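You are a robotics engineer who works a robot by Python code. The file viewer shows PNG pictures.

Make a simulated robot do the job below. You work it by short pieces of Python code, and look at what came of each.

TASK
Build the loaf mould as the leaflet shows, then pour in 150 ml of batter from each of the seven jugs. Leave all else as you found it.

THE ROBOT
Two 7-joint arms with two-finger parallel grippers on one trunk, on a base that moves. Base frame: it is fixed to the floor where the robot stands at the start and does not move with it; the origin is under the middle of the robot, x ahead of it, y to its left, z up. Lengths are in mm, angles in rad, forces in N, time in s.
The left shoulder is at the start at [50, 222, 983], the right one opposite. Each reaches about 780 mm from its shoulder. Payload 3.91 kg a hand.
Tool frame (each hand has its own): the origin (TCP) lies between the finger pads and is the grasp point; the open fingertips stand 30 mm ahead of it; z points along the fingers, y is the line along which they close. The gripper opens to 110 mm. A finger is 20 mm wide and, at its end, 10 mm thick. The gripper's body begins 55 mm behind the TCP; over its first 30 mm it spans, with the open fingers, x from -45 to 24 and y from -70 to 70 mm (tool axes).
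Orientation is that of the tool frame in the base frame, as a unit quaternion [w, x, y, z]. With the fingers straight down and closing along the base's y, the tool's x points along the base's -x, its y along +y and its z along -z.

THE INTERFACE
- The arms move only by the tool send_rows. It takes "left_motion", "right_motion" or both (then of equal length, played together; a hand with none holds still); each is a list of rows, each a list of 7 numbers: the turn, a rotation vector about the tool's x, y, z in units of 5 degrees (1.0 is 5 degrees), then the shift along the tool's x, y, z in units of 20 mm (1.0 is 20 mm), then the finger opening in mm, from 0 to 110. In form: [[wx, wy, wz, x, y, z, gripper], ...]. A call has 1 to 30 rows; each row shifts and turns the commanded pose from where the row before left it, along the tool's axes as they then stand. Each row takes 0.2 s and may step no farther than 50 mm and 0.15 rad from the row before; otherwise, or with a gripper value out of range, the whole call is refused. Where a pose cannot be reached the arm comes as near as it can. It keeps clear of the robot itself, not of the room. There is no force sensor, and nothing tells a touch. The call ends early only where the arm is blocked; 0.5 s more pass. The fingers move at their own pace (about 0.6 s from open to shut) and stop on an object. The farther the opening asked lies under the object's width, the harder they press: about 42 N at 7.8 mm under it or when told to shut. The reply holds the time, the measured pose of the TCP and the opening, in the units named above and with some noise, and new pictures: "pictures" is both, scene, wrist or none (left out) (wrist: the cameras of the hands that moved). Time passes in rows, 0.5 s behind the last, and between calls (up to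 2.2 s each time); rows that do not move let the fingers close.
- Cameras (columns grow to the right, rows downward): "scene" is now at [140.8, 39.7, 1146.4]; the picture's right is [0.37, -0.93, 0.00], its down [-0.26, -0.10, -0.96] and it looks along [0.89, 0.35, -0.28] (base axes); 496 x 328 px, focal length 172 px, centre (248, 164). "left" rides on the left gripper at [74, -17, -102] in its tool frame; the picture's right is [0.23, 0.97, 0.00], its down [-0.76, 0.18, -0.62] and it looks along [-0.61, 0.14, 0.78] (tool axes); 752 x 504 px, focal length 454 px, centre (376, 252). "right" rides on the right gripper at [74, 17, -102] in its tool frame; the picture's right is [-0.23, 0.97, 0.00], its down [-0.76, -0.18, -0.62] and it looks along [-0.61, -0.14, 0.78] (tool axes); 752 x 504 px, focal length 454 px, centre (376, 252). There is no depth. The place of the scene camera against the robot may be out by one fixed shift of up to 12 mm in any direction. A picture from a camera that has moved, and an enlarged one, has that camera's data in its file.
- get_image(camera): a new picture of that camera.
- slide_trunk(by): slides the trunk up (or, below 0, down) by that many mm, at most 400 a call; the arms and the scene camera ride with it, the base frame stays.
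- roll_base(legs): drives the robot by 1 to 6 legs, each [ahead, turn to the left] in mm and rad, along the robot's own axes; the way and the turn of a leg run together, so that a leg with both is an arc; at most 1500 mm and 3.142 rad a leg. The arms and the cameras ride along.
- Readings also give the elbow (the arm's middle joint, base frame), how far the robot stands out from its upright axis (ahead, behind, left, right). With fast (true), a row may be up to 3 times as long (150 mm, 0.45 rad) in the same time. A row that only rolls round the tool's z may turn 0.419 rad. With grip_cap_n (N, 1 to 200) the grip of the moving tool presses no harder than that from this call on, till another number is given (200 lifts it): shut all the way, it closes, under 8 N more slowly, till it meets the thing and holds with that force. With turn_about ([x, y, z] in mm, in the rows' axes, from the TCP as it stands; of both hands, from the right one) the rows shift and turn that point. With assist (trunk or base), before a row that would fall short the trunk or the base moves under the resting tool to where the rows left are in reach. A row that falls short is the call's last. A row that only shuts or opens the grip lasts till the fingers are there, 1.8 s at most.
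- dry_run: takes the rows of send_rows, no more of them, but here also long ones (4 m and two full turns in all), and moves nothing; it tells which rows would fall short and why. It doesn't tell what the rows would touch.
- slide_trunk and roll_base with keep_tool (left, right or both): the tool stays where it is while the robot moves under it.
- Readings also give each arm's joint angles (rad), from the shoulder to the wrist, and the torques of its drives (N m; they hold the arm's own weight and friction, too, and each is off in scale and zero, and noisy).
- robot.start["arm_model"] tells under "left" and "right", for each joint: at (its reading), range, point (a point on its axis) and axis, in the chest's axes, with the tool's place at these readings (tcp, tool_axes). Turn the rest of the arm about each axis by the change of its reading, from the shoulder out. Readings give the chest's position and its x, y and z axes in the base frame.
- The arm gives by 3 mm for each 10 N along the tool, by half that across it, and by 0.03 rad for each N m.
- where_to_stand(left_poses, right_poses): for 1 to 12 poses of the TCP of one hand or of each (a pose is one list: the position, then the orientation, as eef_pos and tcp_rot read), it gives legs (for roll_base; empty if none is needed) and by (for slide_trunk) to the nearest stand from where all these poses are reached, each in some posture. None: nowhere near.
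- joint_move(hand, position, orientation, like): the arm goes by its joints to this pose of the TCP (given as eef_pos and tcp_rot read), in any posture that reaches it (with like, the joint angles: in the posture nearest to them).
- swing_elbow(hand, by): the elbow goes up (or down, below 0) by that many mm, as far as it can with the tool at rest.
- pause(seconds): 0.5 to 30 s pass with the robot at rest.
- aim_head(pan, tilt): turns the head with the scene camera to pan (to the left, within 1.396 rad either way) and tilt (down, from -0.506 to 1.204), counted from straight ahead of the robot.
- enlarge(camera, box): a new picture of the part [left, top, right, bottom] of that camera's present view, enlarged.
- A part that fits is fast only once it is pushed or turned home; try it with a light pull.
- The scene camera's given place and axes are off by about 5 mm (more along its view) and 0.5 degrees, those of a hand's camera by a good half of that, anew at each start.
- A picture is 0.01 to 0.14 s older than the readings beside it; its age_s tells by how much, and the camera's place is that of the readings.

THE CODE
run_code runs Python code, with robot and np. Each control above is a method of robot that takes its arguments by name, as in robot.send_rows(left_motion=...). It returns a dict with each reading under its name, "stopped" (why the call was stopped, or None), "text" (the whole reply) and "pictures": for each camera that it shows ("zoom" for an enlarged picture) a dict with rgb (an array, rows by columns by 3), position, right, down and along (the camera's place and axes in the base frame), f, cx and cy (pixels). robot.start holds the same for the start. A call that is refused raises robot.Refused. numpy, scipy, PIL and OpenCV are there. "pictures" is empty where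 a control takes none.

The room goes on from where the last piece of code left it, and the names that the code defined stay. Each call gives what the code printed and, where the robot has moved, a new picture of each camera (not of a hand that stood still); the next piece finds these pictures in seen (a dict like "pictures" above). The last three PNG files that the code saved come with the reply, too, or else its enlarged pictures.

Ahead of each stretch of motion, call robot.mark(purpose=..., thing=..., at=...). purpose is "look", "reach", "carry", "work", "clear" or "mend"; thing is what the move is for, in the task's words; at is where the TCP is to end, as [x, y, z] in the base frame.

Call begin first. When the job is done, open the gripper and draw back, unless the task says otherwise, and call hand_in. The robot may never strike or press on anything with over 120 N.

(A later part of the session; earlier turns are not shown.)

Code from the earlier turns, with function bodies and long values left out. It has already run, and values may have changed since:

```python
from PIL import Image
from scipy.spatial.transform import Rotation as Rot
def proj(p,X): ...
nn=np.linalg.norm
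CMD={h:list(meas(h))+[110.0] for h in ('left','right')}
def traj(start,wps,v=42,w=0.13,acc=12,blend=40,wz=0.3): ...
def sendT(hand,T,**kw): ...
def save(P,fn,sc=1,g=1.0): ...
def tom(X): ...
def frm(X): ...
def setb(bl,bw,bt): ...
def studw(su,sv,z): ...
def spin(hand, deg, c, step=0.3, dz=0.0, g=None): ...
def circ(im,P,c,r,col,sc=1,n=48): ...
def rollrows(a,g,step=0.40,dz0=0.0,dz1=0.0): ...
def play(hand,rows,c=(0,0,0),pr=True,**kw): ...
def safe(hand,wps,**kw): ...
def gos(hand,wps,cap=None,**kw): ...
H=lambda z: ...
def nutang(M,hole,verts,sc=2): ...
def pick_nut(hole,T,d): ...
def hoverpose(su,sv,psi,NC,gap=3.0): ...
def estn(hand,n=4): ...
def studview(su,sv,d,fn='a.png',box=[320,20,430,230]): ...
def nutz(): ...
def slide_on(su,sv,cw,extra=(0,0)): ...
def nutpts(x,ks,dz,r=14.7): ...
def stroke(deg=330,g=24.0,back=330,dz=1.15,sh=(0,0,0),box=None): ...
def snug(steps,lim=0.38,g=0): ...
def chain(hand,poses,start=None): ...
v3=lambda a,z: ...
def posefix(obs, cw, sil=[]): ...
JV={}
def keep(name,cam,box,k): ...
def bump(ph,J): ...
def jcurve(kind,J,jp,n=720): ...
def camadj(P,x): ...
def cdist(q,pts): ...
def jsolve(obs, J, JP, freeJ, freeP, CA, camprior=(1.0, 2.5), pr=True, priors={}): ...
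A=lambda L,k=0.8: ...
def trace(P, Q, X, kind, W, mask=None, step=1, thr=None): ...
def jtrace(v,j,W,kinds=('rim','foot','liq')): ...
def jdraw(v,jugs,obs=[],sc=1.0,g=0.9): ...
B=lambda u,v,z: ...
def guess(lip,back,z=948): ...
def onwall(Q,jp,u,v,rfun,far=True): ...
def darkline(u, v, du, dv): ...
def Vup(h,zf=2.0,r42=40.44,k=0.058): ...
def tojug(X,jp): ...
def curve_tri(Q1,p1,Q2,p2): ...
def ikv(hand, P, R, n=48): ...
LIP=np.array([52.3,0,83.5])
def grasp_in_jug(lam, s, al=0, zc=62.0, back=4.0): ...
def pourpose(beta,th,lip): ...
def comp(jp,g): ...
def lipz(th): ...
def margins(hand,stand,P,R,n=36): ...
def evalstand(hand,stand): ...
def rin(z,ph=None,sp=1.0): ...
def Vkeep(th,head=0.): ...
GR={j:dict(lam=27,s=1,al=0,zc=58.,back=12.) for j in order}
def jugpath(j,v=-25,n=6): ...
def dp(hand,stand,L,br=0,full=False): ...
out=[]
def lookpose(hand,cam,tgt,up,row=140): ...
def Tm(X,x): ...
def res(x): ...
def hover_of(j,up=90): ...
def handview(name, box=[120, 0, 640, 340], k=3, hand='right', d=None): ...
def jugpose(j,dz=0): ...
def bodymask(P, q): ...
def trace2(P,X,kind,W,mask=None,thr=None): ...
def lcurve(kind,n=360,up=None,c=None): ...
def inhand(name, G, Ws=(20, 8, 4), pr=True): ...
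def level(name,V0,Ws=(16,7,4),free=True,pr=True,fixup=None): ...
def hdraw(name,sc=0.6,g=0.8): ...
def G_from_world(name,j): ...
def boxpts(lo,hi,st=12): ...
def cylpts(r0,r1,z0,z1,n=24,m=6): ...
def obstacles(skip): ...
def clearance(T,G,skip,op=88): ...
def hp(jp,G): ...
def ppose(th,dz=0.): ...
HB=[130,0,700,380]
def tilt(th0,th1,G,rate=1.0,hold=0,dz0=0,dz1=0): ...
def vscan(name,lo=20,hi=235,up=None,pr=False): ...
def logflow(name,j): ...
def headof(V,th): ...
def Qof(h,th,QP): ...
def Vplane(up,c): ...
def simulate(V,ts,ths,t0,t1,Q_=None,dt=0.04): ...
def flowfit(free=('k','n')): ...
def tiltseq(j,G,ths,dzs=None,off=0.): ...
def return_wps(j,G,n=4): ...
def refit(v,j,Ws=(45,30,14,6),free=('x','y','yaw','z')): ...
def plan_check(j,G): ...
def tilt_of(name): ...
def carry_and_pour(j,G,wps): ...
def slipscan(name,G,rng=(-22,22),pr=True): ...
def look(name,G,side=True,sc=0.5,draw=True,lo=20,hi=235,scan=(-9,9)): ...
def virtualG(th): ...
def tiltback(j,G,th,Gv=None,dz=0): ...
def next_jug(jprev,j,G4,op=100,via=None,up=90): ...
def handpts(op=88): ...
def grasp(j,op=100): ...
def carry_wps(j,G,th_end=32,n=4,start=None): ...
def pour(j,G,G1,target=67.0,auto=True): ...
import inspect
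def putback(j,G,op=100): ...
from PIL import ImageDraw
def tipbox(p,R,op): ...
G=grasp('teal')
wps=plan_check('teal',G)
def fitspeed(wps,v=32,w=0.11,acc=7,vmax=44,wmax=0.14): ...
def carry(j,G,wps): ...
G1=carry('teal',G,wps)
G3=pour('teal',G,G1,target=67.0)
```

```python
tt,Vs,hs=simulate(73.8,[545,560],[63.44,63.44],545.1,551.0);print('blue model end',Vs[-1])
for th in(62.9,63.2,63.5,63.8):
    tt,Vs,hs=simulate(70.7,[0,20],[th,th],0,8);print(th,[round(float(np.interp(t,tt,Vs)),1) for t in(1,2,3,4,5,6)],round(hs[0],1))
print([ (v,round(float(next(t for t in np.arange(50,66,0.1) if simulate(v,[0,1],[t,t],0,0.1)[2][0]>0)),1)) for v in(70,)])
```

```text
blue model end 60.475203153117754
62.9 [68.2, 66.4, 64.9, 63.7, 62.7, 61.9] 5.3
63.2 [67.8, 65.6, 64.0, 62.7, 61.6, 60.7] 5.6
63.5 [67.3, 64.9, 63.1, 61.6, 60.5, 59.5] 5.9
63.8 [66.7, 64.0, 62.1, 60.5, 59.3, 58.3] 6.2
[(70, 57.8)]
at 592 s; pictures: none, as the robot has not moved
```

```python
def topup(j,G,th=63.4,hold=2.8):
    t0=tilt_of('rp2_'+j);Gv=G
    up=[hp(ppose(26,12),Gv)+(0,None,20),hp(ppose(42,4),Gv)+(0,None,20),hp(ppose(56),Gv)+(0,None,10),hp(ppose(th),Gv)+(0,8)]
    T1=traj(CMD['right'],up,v=30,w=0.1,acc=8);k=int(round(hold/0.2))
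    back=[hp(ppose(th-6),Gv)+(0,None,10),hp(ppose(42,4),Gv)+(0,None,20),hp(ppose(26,12),Gv)+(0,None,20),hp(ppose(12,28),Gv)+(0,)]
    T2=traj(list(T1[-1]),back,v=30,w=0.1,acc=14);c=clearance(T1+T2,G,j);print(len(T1),k,len(T2),c.min(0),t0);assert c.min()>12 and chain('right',[x[:2] for x in T1]).startswith('every')
    robot.mark(purpose='work',thing=j+' batter into the mould',at=[float(v) for v in T1[-1][0]])
    k1=min(k,30-len(T1));sendT('right',T1+[T1[-1]]*k1);k2=max(0,k-k1-2)
    sendT('right',[T1[-1]]*k2+T2)
    nm='rp2_'+j;W=handview(nm,box=HB);G3=inhand(nm,slipscan(nm,G,(-3,3)),Ws=(20,10,5,3));print('scan',round(vscan(nm,40,100)[0],1));level(nm,65,Ws=(12,7,4,3));Image.fromarray(hdraw(nm,0.45)).save('a.png')
    save(keep('s_'+nm,'scene',[105,95,245,215],6),'b.png',0.8,0.8)
    return G3
G3=topup('teal',G3,th=63.5,hold=2.6)
```

```text
16 13 11 [52.74 24.78] 11.92590258519224
t 597.9 right pos [ 678.1  766.7 1055.9] err [-0.45  1.2   0.09] roterr(mrad) [  6.45  -7.56 -11.01] psi 86.6 grip 87.9 chest z 1234.0 stopped None
   q [1.241, 0.597, -1.401, 1.689, -1.677, 0.545, -0.19] tau [12.53, -0.1, 6.08, 2.41, 0.13, -1.07, -0.14] elbow [604.7, 319.7, 1154.5]
t 600.5 right pos [ 678.8  778.6 1088. ] err [-0.35  0.28  1.5 ] roterr(mrad) [  2.11  -4.26 -11.79] psi 86.3 grip 87.9 chest z 1234.0 stopped None
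   q [1.658, 0.098, -1.564, 1.14, -1.48, 1.478, -0.117] tau [14.61, -0.03, 4.87, 0.08, 0.1, -0.21, -0.14] elbow [607.1, 472.7, 1259.5]
slip scan -0.0 score 24.1
rim centre in tool [ -3.77  -0.29 -22.46] slip(mrad) [ 0.01 -4.11  0.01] sd [0.5  0.31] n [83, 60] med 0.17
tilt 11.90 side 0.19
scan 65.6
V 65.1 ml surface tilt 11.33 side 1.05 h at axis 14.88 head at lip -57.14 n 177 med 0.48
at 600 s; pictures: scene, a.png, b.png
```

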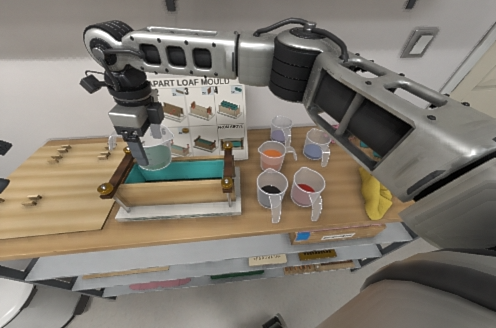

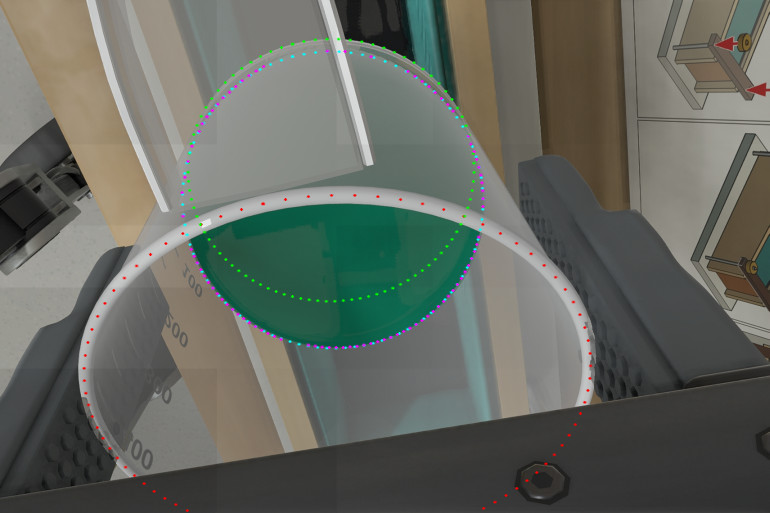

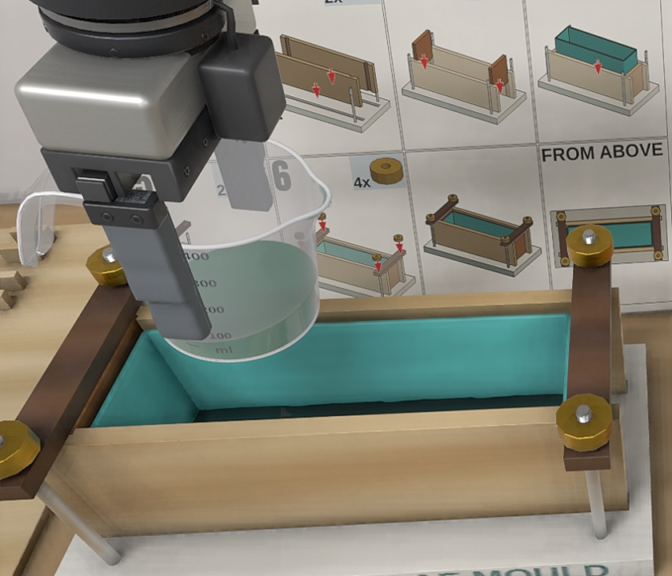

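```python
Lp=robot.get_image(camera='left')['pictures']['left'];Image.fromarray(Lp['rgb']).save('a.png')
ims=[JV[k]['rgb'] for k in JV if k.startswith('s_rp2_') or k=='s_rp0_black'];print([k for k in JV if k.startswith('s_rp')],[i.shape for i in ims])
ks=[k for k in JV if k.startswith('s_rp2_')]
out=np.vstack([JV[k]['rgb'][360:600,100:780] for k in ks]);Image.fromarray(out).save('b.png')
```

```text
['s_rp1_red', 's_rp2_red', 's_rp5_red', 's_rp0_purple', 's_rp2_purple', 's_rp0_blue', 's_rp2_blue', 's_rp0_teal', 's_rp2_teal'] [(480, 560, 3), (720, 840, 3), (720, 840, 3), (720, 840, 3)]
Traceback (most recent call last):
  File "code228", line 4, in <module>
    out=np.vstack([JV[k]['rgb'][360:600,100:780] for k in ks]);Image.fromarray(out).save('b.png')
ValueError: all the input array dimensions except for the concatenation axis must match exactly, but along dimension 1, the array at index 0 has size 460 and the array at index 1 has size 680
at 600 s; pictures: a.png
```

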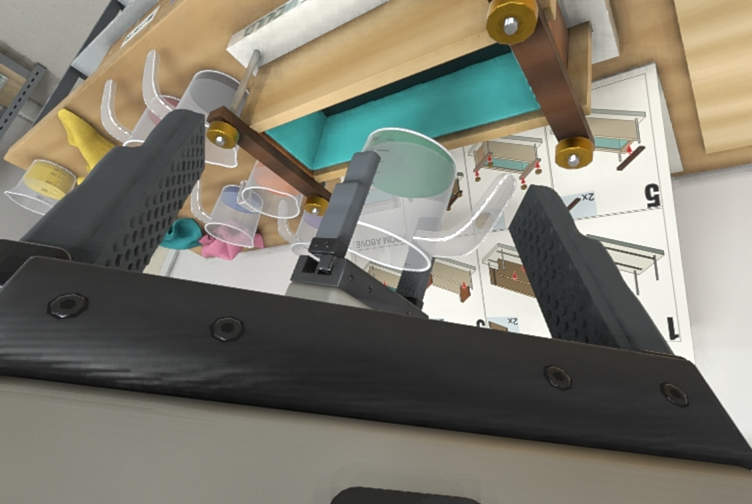

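```python
ks=['s_rp2_red','s_rp5_red','s_rp0_purple','s_rp2_purple','s_rp2_blue','s_rp2_teal']
out=np.vstack([np.array(Image.fromarray(JV[k]['rgb']).resize((840,720)))[380:560,100:780] for k in ks]);Image.fromarray(out).save('b.png')
S=keep('l_m5','left',[240,0,600,200],4);im=(np.clip((S['rgb']/255.)**0.6,0,1)*255).astype(np.uint8);Image.fromarray(im).resize((1200,int(1200*im.shape[0]/im.shape[1]))).save('a.png')
print([k for k in JV if k.startswith('l')])
```

```text
['l1', 'l2', 'l3', 'l4', 'l5', 'l6', 'l7_0', 'l7_1', 'l7_2', 'l7_3', 'l7_4', 'l8', 'lo3', 'lo2', 'lm', 'ly', 'lp', 'l9', 'lb3', 'l_m5']
at 600 s; pictures: b.png, a.png
```

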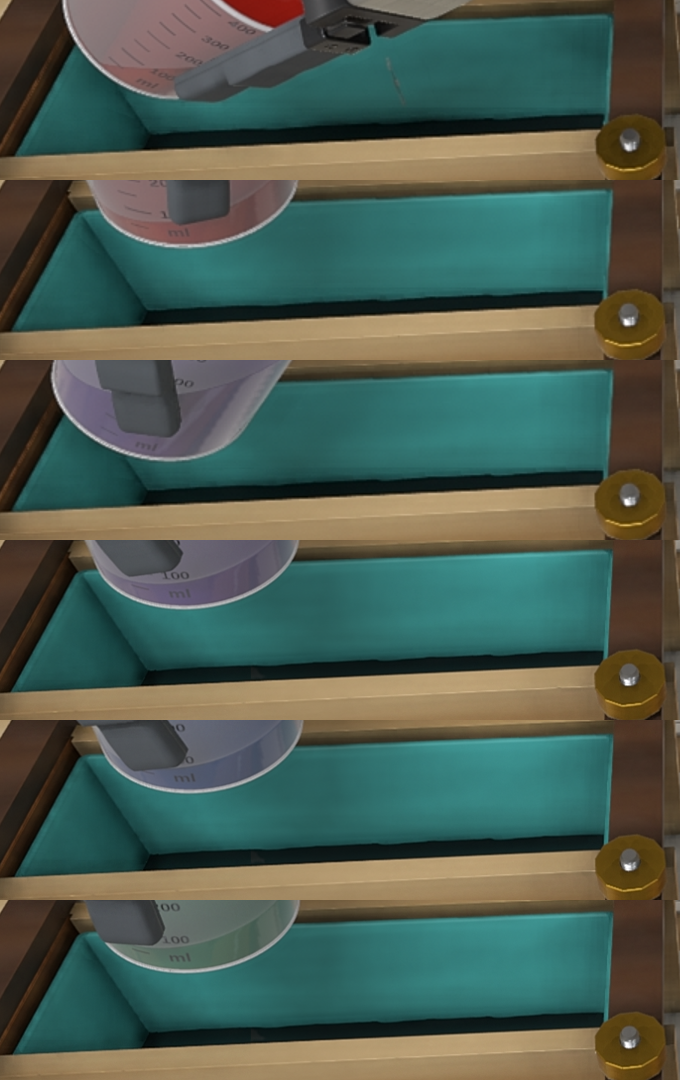

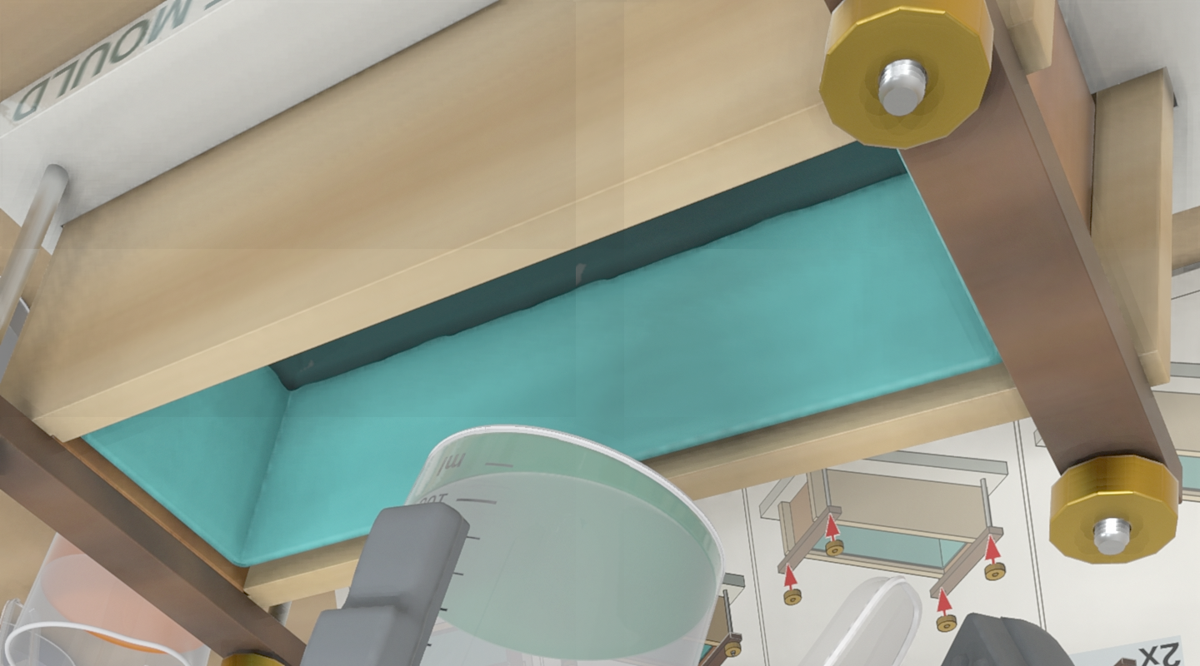

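```python
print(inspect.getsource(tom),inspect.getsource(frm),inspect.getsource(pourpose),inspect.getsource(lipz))
def rayw(P,u,v):
    d=np.array(P['along'])+np.array(P['right'])*(u-P['cx'])/P['f']+np.array(P['down'])*(v-P['cy'])/P['f'];return np.array(P['position']),d/nn(d)
def tri2(r1,r2):
    A=np.stack([r1[1],-r2[1]],1);t=np.linalg.lstsq(A,r2[0]-r1[0],rcond=None)[0];a=r1[0]+t[0]*r1[1];b=r2[0]+t[1]*r2[1];return (a+b)/2,nn(a-b)
L=JV['l_m5'];k=L['rgb'].shape[1]/1200;S=JV['s_rp2_teal']
def onplane(P,u,v,ax,val):
    o,d=rayw(P,u,v);a=tom(o);b=tom(o+d)-a;t=(val-a[ax])/b[ax];return a+t*b
print('cams',tom(np.array(L['position'])),tom(np.array(S['position'])))
print('L top right far corner', [onplane(L,243*k,566*k,2,z).round(1) for z in (90,100,110)])
for s in(-1,1):
  for w in (36,38,40):
    print(s*w,'L corner',onplane(L,291*k,390*k,0,s*w).round(1),'L top',onplane(L,243*k,566*k,0,s*w).round(1),'S corner',onplane(S,250,511,0,s*w).round(1),'S top',onplane(S,185,414,0,s*w).round(1))
```

```text
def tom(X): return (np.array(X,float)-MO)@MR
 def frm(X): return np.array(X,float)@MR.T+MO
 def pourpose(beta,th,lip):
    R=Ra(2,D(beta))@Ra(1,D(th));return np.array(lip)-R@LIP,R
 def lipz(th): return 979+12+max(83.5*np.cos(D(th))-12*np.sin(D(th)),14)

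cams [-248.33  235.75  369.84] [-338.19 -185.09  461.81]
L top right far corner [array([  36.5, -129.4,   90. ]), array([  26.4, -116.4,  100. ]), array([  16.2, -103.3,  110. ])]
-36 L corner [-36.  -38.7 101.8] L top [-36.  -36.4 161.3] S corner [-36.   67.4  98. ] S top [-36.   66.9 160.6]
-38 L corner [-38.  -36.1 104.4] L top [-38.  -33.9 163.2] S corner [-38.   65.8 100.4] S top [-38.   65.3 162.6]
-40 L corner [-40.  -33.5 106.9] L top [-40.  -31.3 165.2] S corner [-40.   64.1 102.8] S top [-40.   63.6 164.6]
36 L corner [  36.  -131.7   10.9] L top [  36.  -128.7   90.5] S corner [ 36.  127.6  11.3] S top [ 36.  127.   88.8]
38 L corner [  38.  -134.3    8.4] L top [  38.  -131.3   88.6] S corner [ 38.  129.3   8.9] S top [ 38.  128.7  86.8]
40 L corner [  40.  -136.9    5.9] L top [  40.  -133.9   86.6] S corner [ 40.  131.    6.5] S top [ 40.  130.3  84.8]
at 600 s; pictures: none, as the robot has not moved
```

```python
for k,P in JV.items():
    print(k,P.get('cam'),P['rgb'].shape[:2],round(P['t'],0) if 't' in P else '',end=' | ')
print()
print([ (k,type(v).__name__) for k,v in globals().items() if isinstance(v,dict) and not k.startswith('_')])
import os;print(os.listdir('.'))
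```

```text
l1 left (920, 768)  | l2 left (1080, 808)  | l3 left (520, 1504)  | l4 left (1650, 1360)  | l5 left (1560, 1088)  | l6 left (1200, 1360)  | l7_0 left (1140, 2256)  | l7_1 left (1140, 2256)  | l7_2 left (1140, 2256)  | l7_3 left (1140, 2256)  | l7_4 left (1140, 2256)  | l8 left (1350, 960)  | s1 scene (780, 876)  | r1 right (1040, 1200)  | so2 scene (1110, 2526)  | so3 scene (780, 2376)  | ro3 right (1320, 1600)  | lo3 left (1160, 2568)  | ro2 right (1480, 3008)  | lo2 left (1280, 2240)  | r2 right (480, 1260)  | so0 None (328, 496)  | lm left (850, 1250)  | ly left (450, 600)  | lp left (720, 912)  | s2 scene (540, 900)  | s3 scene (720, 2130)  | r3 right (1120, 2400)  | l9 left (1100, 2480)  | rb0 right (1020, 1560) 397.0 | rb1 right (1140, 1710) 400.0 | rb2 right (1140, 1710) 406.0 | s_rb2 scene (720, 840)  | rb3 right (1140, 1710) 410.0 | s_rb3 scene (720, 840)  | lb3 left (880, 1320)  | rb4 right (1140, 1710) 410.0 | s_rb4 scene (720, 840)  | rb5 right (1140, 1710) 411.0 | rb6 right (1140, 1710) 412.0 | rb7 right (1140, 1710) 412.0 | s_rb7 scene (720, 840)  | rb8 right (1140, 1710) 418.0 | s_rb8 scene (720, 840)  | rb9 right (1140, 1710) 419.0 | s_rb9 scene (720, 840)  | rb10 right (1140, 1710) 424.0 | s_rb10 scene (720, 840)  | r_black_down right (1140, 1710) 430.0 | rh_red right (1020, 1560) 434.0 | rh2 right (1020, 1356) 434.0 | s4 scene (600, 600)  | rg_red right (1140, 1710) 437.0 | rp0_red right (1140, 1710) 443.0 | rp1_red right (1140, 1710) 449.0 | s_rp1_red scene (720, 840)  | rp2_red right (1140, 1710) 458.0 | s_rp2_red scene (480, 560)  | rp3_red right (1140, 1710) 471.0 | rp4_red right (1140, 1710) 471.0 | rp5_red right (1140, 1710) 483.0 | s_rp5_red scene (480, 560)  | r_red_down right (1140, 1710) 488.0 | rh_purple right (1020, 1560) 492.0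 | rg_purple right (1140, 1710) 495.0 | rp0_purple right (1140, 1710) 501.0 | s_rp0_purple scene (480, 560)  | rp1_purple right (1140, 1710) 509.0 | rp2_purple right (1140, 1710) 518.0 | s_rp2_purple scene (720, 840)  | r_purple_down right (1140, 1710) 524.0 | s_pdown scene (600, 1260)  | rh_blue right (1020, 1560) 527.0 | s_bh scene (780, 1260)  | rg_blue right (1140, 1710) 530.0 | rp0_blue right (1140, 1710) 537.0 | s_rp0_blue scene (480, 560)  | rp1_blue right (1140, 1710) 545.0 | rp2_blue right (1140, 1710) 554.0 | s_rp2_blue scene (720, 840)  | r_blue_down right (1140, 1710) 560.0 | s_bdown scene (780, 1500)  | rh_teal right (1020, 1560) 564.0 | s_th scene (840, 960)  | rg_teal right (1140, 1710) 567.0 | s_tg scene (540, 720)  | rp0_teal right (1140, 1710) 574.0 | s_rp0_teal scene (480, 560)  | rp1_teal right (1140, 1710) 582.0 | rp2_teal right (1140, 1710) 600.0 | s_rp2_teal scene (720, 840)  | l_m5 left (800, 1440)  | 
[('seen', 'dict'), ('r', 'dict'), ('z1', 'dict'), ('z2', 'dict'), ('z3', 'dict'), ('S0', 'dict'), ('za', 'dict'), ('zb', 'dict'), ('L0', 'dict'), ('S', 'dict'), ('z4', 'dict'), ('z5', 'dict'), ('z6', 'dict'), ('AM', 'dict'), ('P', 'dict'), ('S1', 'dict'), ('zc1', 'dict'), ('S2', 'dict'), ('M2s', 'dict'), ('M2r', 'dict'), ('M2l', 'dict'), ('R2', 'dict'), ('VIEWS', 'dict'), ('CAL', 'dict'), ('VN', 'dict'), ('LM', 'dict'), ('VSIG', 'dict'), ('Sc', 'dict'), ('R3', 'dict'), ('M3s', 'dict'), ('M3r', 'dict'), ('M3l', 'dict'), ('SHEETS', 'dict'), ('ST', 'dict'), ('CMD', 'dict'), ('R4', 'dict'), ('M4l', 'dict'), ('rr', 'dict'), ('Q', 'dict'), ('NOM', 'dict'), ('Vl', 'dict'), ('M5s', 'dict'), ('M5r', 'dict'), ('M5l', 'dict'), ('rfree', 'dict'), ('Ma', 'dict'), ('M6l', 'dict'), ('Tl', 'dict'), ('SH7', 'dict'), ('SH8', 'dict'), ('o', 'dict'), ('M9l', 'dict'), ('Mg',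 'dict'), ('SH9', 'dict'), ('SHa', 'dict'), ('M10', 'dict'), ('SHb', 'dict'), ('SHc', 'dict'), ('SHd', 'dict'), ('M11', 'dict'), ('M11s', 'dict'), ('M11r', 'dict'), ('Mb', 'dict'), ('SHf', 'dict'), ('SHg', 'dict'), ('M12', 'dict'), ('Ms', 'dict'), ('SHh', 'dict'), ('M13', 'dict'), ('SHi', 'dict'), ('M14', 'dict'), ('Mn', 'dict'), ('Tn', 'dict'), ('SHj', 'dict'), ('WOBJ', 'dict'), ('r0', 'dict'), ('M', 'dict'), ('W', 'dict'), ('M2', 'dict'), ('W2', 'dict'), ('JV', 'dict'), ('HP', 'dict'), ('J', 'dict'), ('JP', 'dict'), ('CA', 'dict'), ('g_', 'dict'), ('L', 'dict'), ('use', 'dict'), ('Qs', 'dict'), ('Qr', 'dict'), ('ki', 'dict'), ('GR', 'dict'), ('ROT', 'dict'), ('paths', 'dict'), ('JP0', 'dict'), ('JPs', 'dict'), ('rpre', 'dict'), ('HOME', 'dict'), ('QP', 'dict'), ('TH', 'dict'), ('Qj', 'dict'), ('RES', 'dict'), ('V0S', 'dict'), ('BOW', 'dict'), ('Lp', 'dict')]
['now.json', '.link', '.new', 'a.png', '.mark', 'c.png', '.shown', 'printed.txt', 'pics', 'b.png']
at 600 s; pictures: none, as the robot has not moved
```

```python
ks=['s_rb2','s_rb3','s_rb4','s_rb7','s_rb8','s_rb9','s_rb10','s_rp1_red']
def gam(a,g=0.7): return (np.clip((a/255.)**g,0,1)*255).astype(np.uint8)
ims=[gam(JV[k]['rgb'][300:570,100:780]) for k in ks]
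Image.fromarray(np.vstack([np.hstack(ims[i:i+2]) for i in range(0,8,2)])).save('a.png')
Image.fromarray(gam(JV['lb3']['rgb'])).save('b.png')
Image.fromarray(gam(JV['lm']['rgb'])).save('c.png')
```

```text
at 600 s; pictures: a.png, b.png, c.png
```

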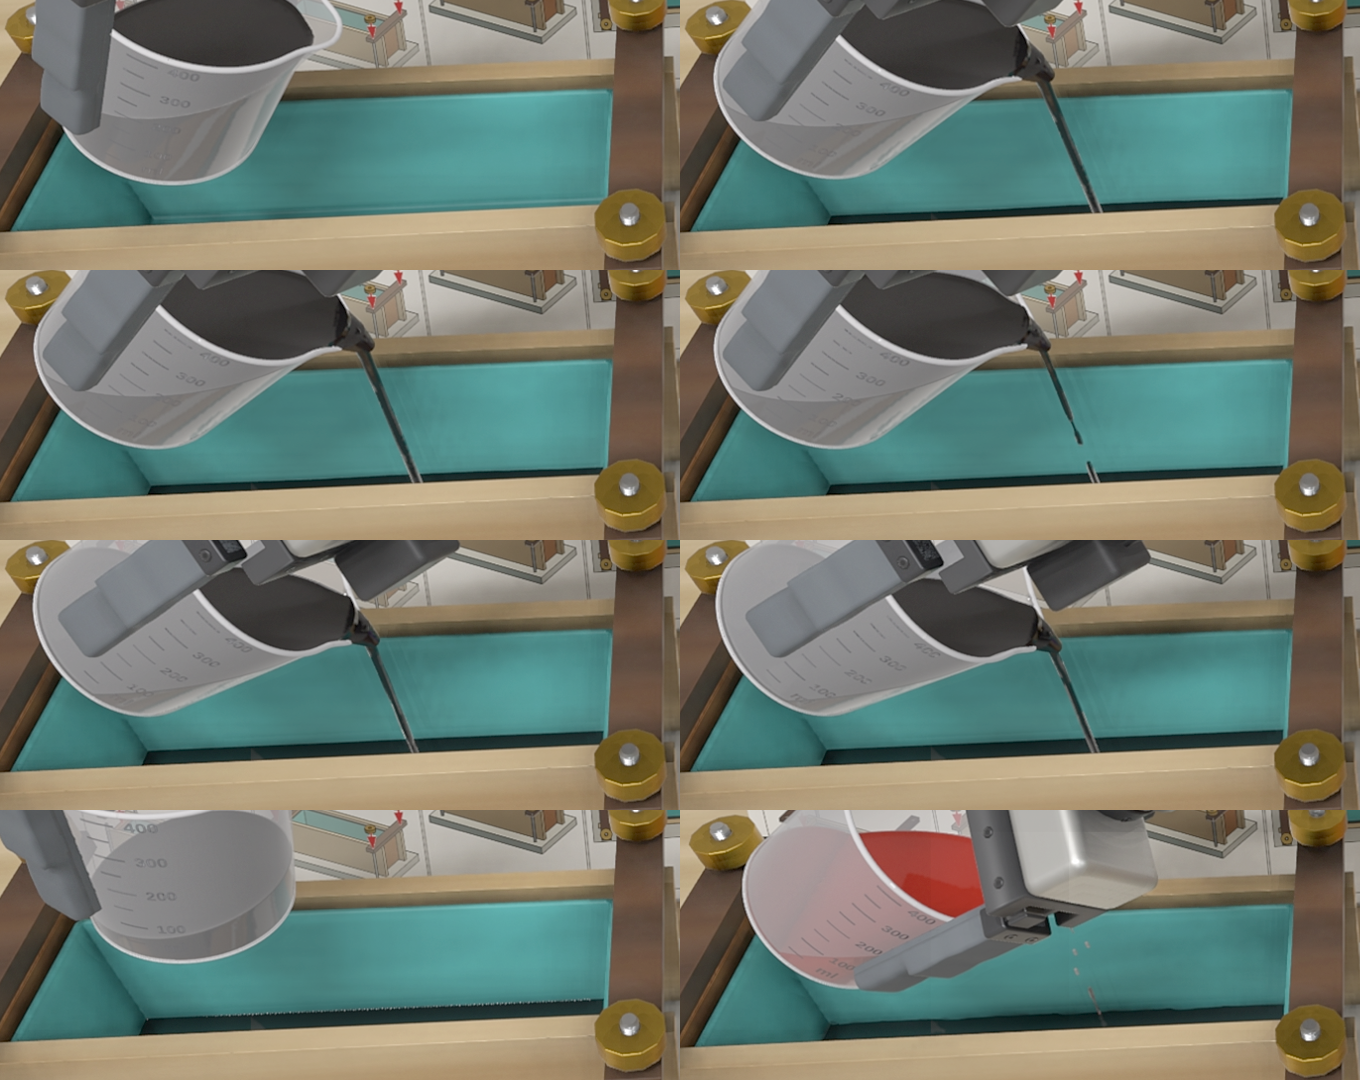

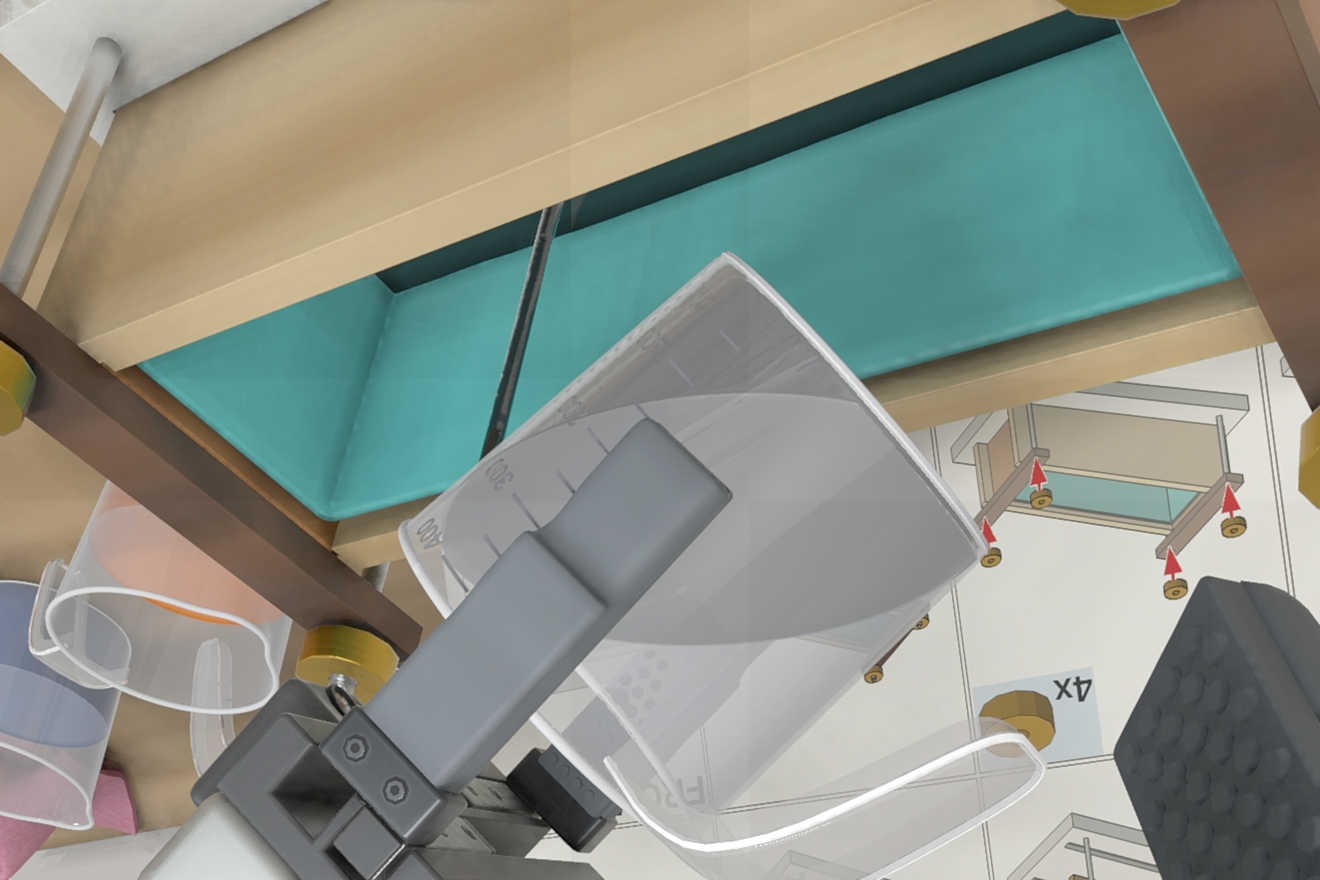

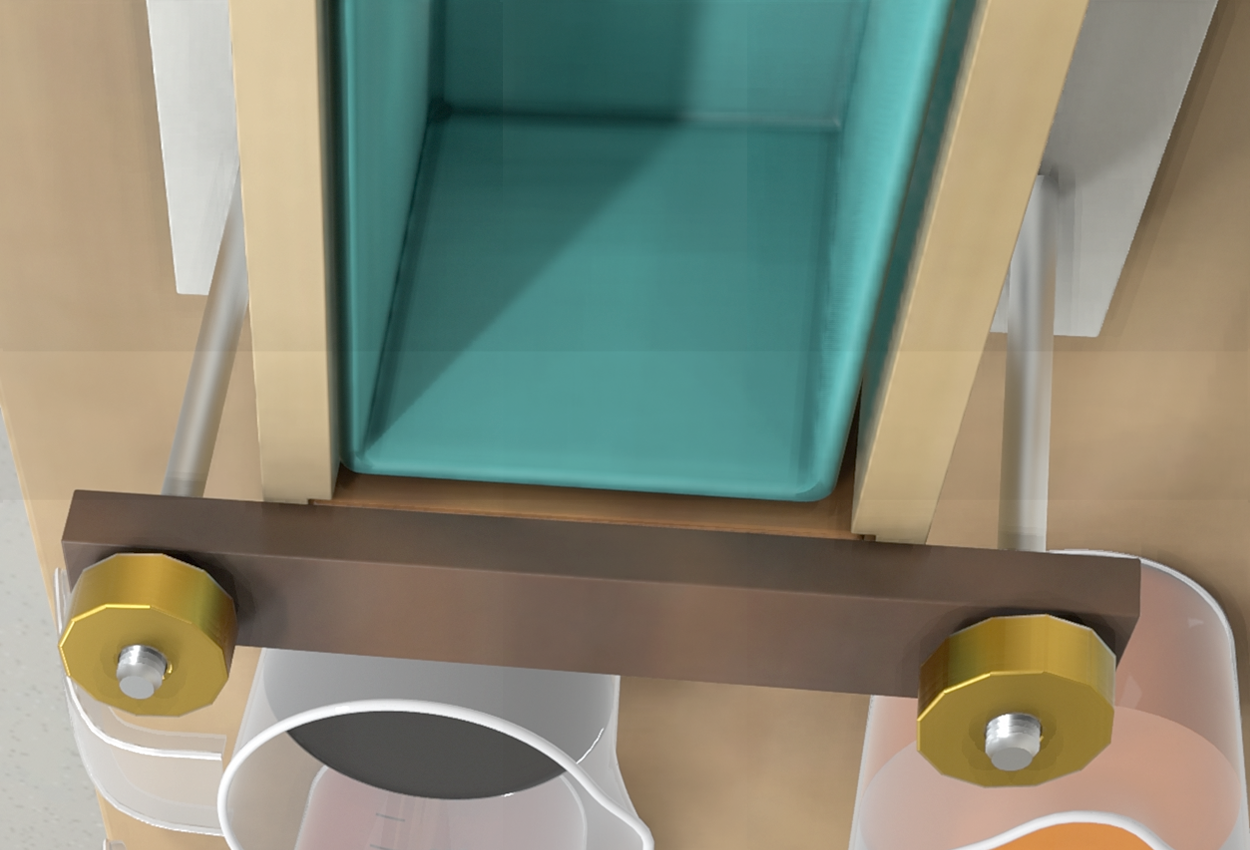

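```python
ks=['rb10','rp5_red','rp0_purple','rp2_purple','rp2_blue','rp2_teal']
ims=[np.array(Image.fromarray(gam(JV[k]['rgb'])).resize((660,440))) for k in ks]
Image.fromarray(np.vstack([np.hstack(ims[i:i+2]) for i in range(0,6,2)])).save('a.png')
S=keep('r_floor','right',[330,0,520,110],6);Image.fromarray(gam(S['rgb'],0.55)).save('b.png')
S=keep('r_floor2','right',[310,230,520,350],5);Image.fromarray(gam(S['rgb'],0.9)).save('c.png')
```

```text
at 600 s; pictures: a.png, b.png, c.png
```

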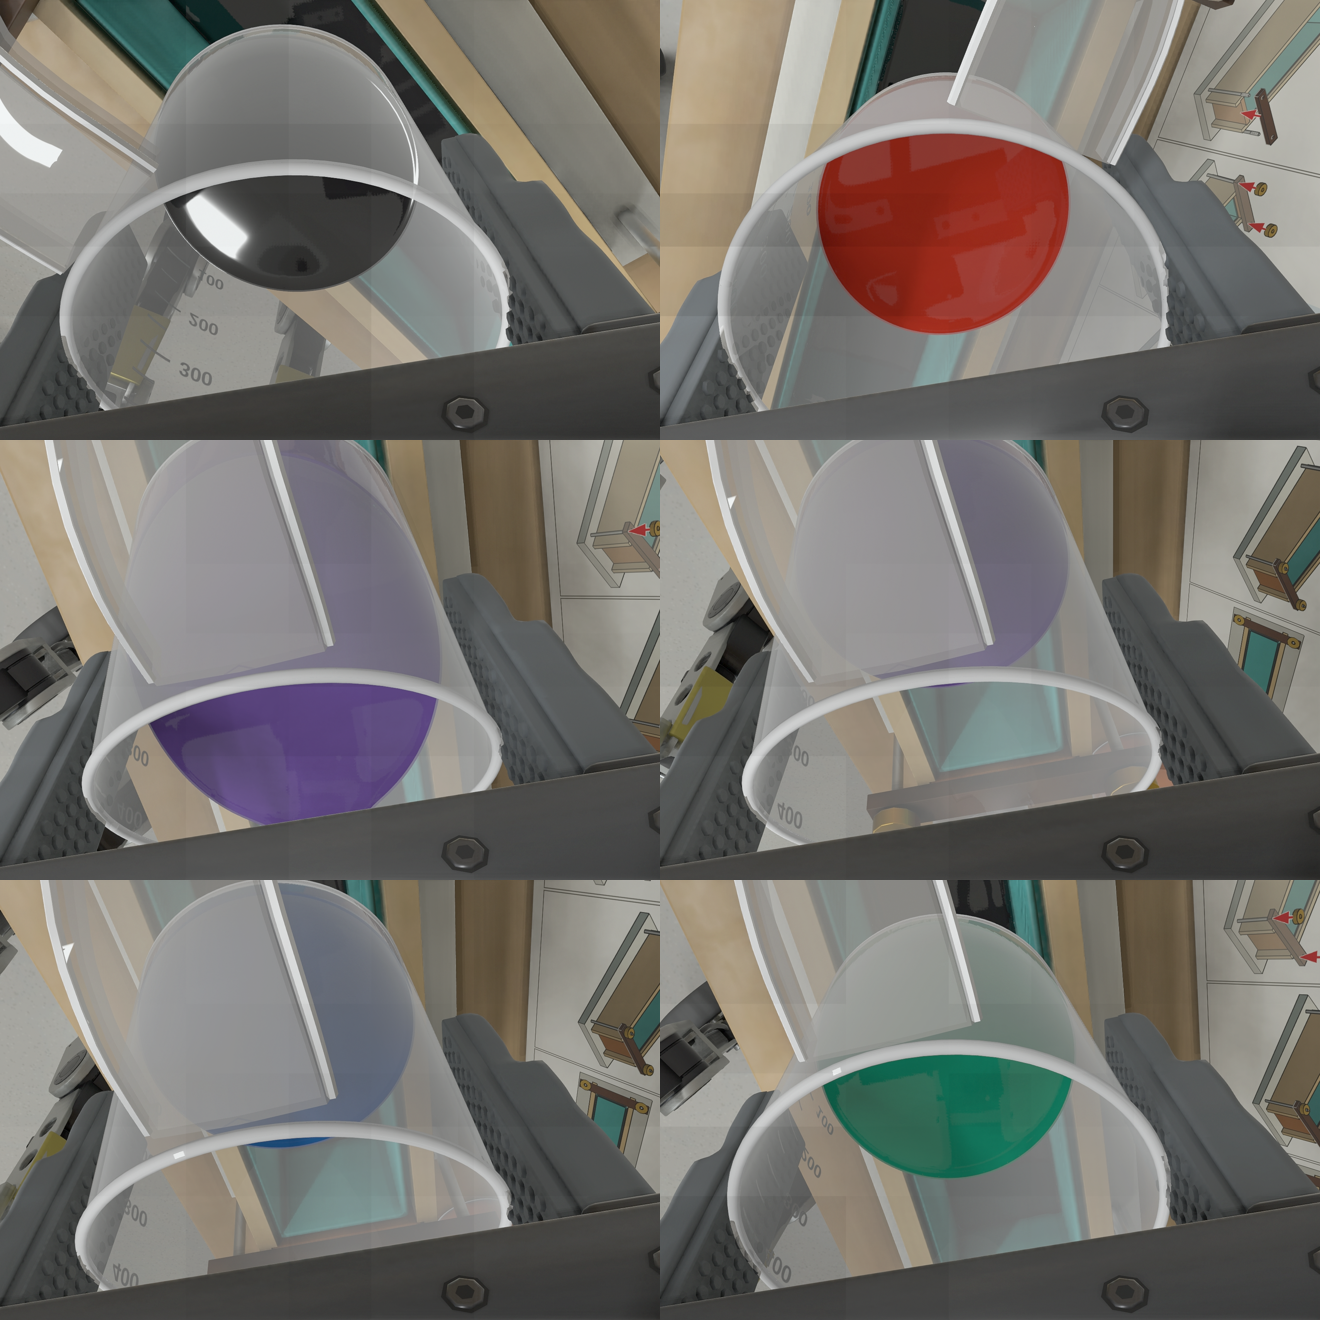

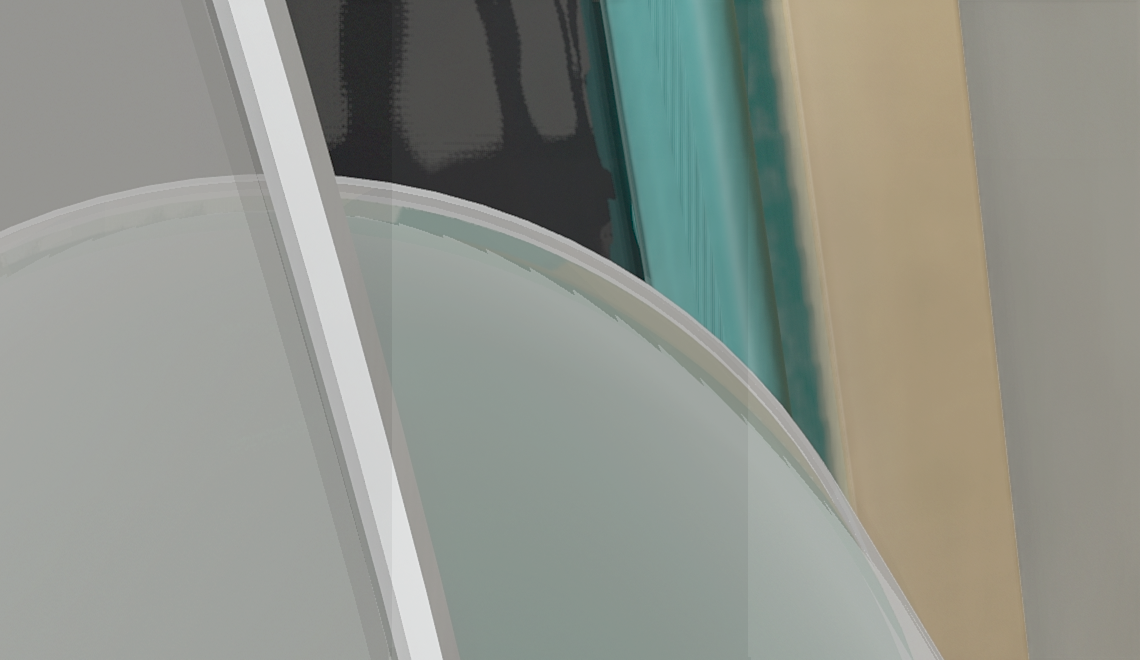

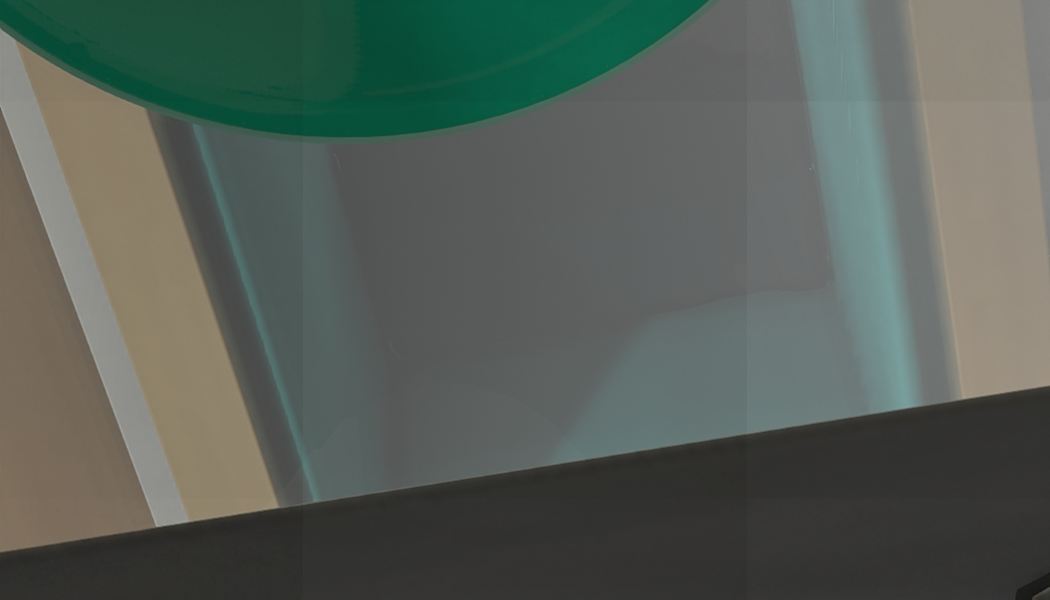

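```python
import cv2
def wallmap(P,u=37.,vs=np.arange(-125,125,0.25),zs=np.arange(95,-5,-0.25)):
    V_,Z_=np.meshgrid(vs,zs);X=frm(np.stack([np.full(V_.size,u),-V_.ravel(),Z_.ravel()],1));q=proj(P,X).astype(np.float32)
    return cv2.remap(P['rgb'],q[:,0].reshape(V_.shape),q[:,1].reshape(V_.shape),cv2.INTER_LINEAR)
ks=['s_rb2','s_rb8','s_rb10','s_rp1_red','s_rp2_red','s_rp5_red','s_rp2_purple','s_rp2_blue','s_rp2_teal','l_m5']
ims=[]
for k in ks:
    m=wallmap(JV[k]);im=Image.fromarray(gam(m[260:400]));ImageDraw.Draw(im).text((5,5),k,fill=(255,255,255));ims.append(np.array(im))
Image.fromarray(np.vstack(ims)).save('a.png')
m=wallmap(JV['l_m5']).astype(np.float32);hpf=m-cv2.GaussianBlur(m,(0,0),12);Image.fromarray(np.vstack([m.astype(np.uint8),np.clip(128+hpf*12,0,255).astype(np.uint8)])).save('b.png')
S=keep('s_all','scene',[60,130,330,328],4);Image.fromarray(S['rgb']).save('c.png')
```

```text
at 600 s; pictures: a.png, b.png, c.png
```

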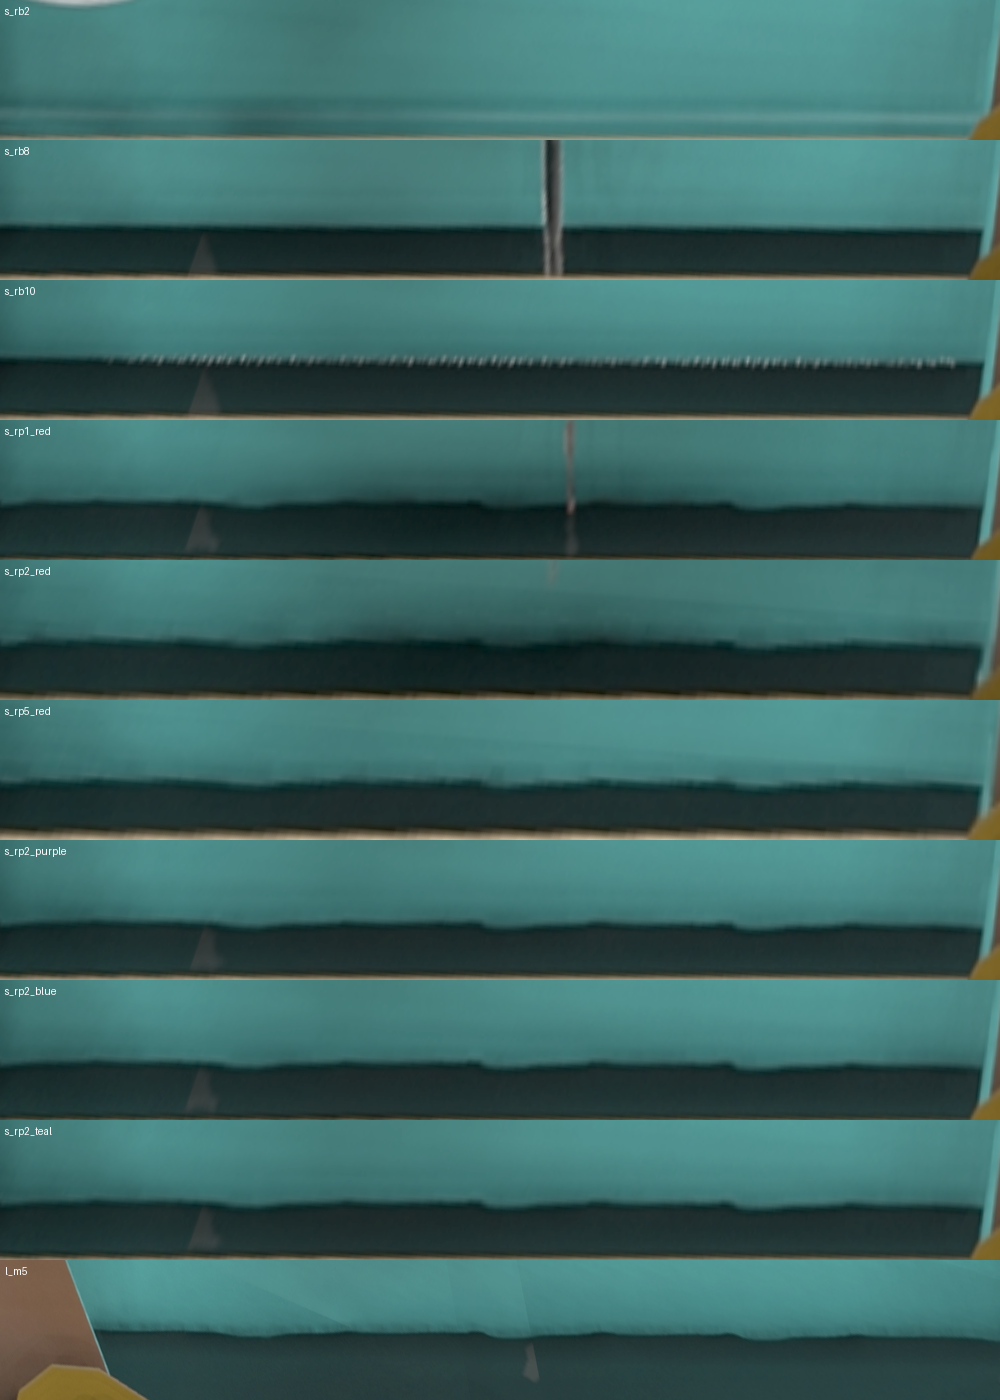

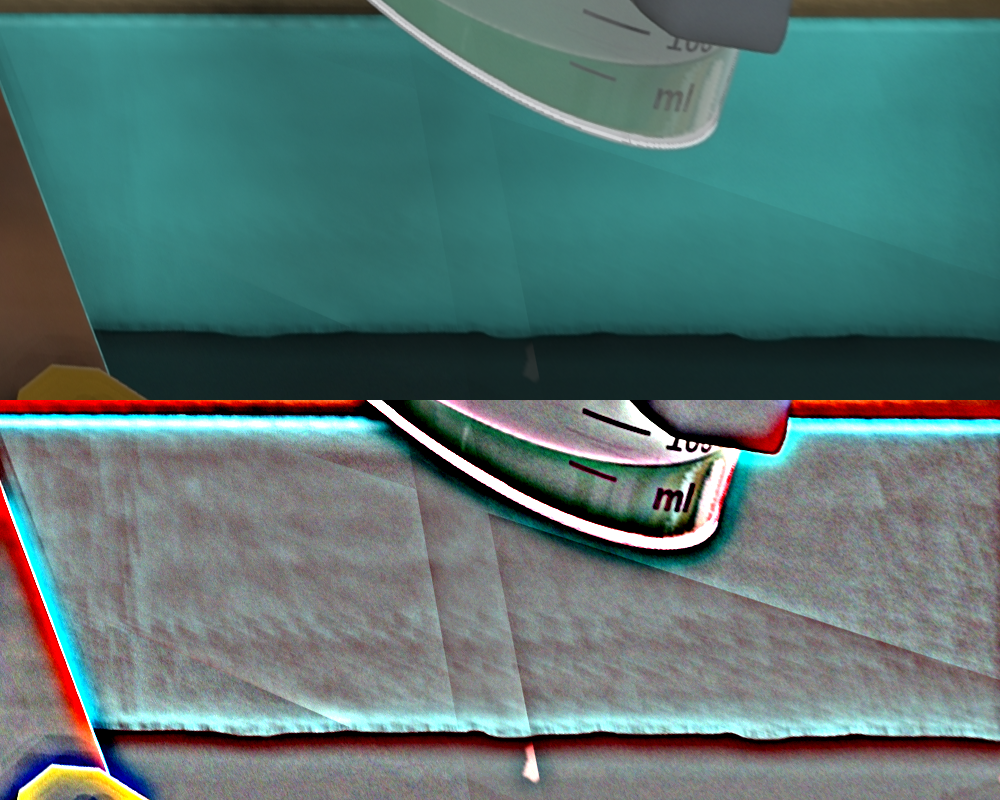

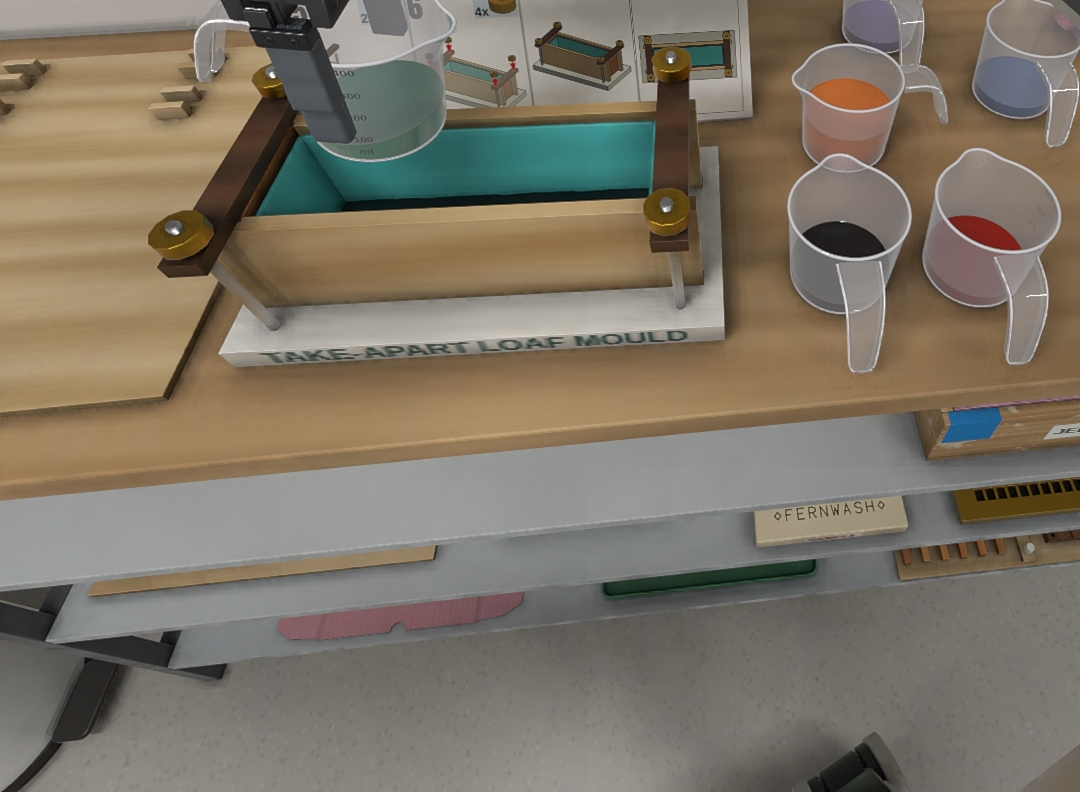

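```python
ks=['rb10','rp0_red','rp1_red','rp3_red','rp4_red','rp5_red']
ims=[]
for k in ks:
    im=Image.fromarray(gam(JV[k]['rgb'],0.55)).resize((750,500));ImageDraw.Draw(im).text((5,5),k,fill=(255,255,0));ims.append(np.array(im))
Image.fromarray(np.vstack([np.hstack(ims[i:i+2]) for i in range(0,6,2)])).save('a.png')
```

```text
at 600 s; pictures: a.png
```

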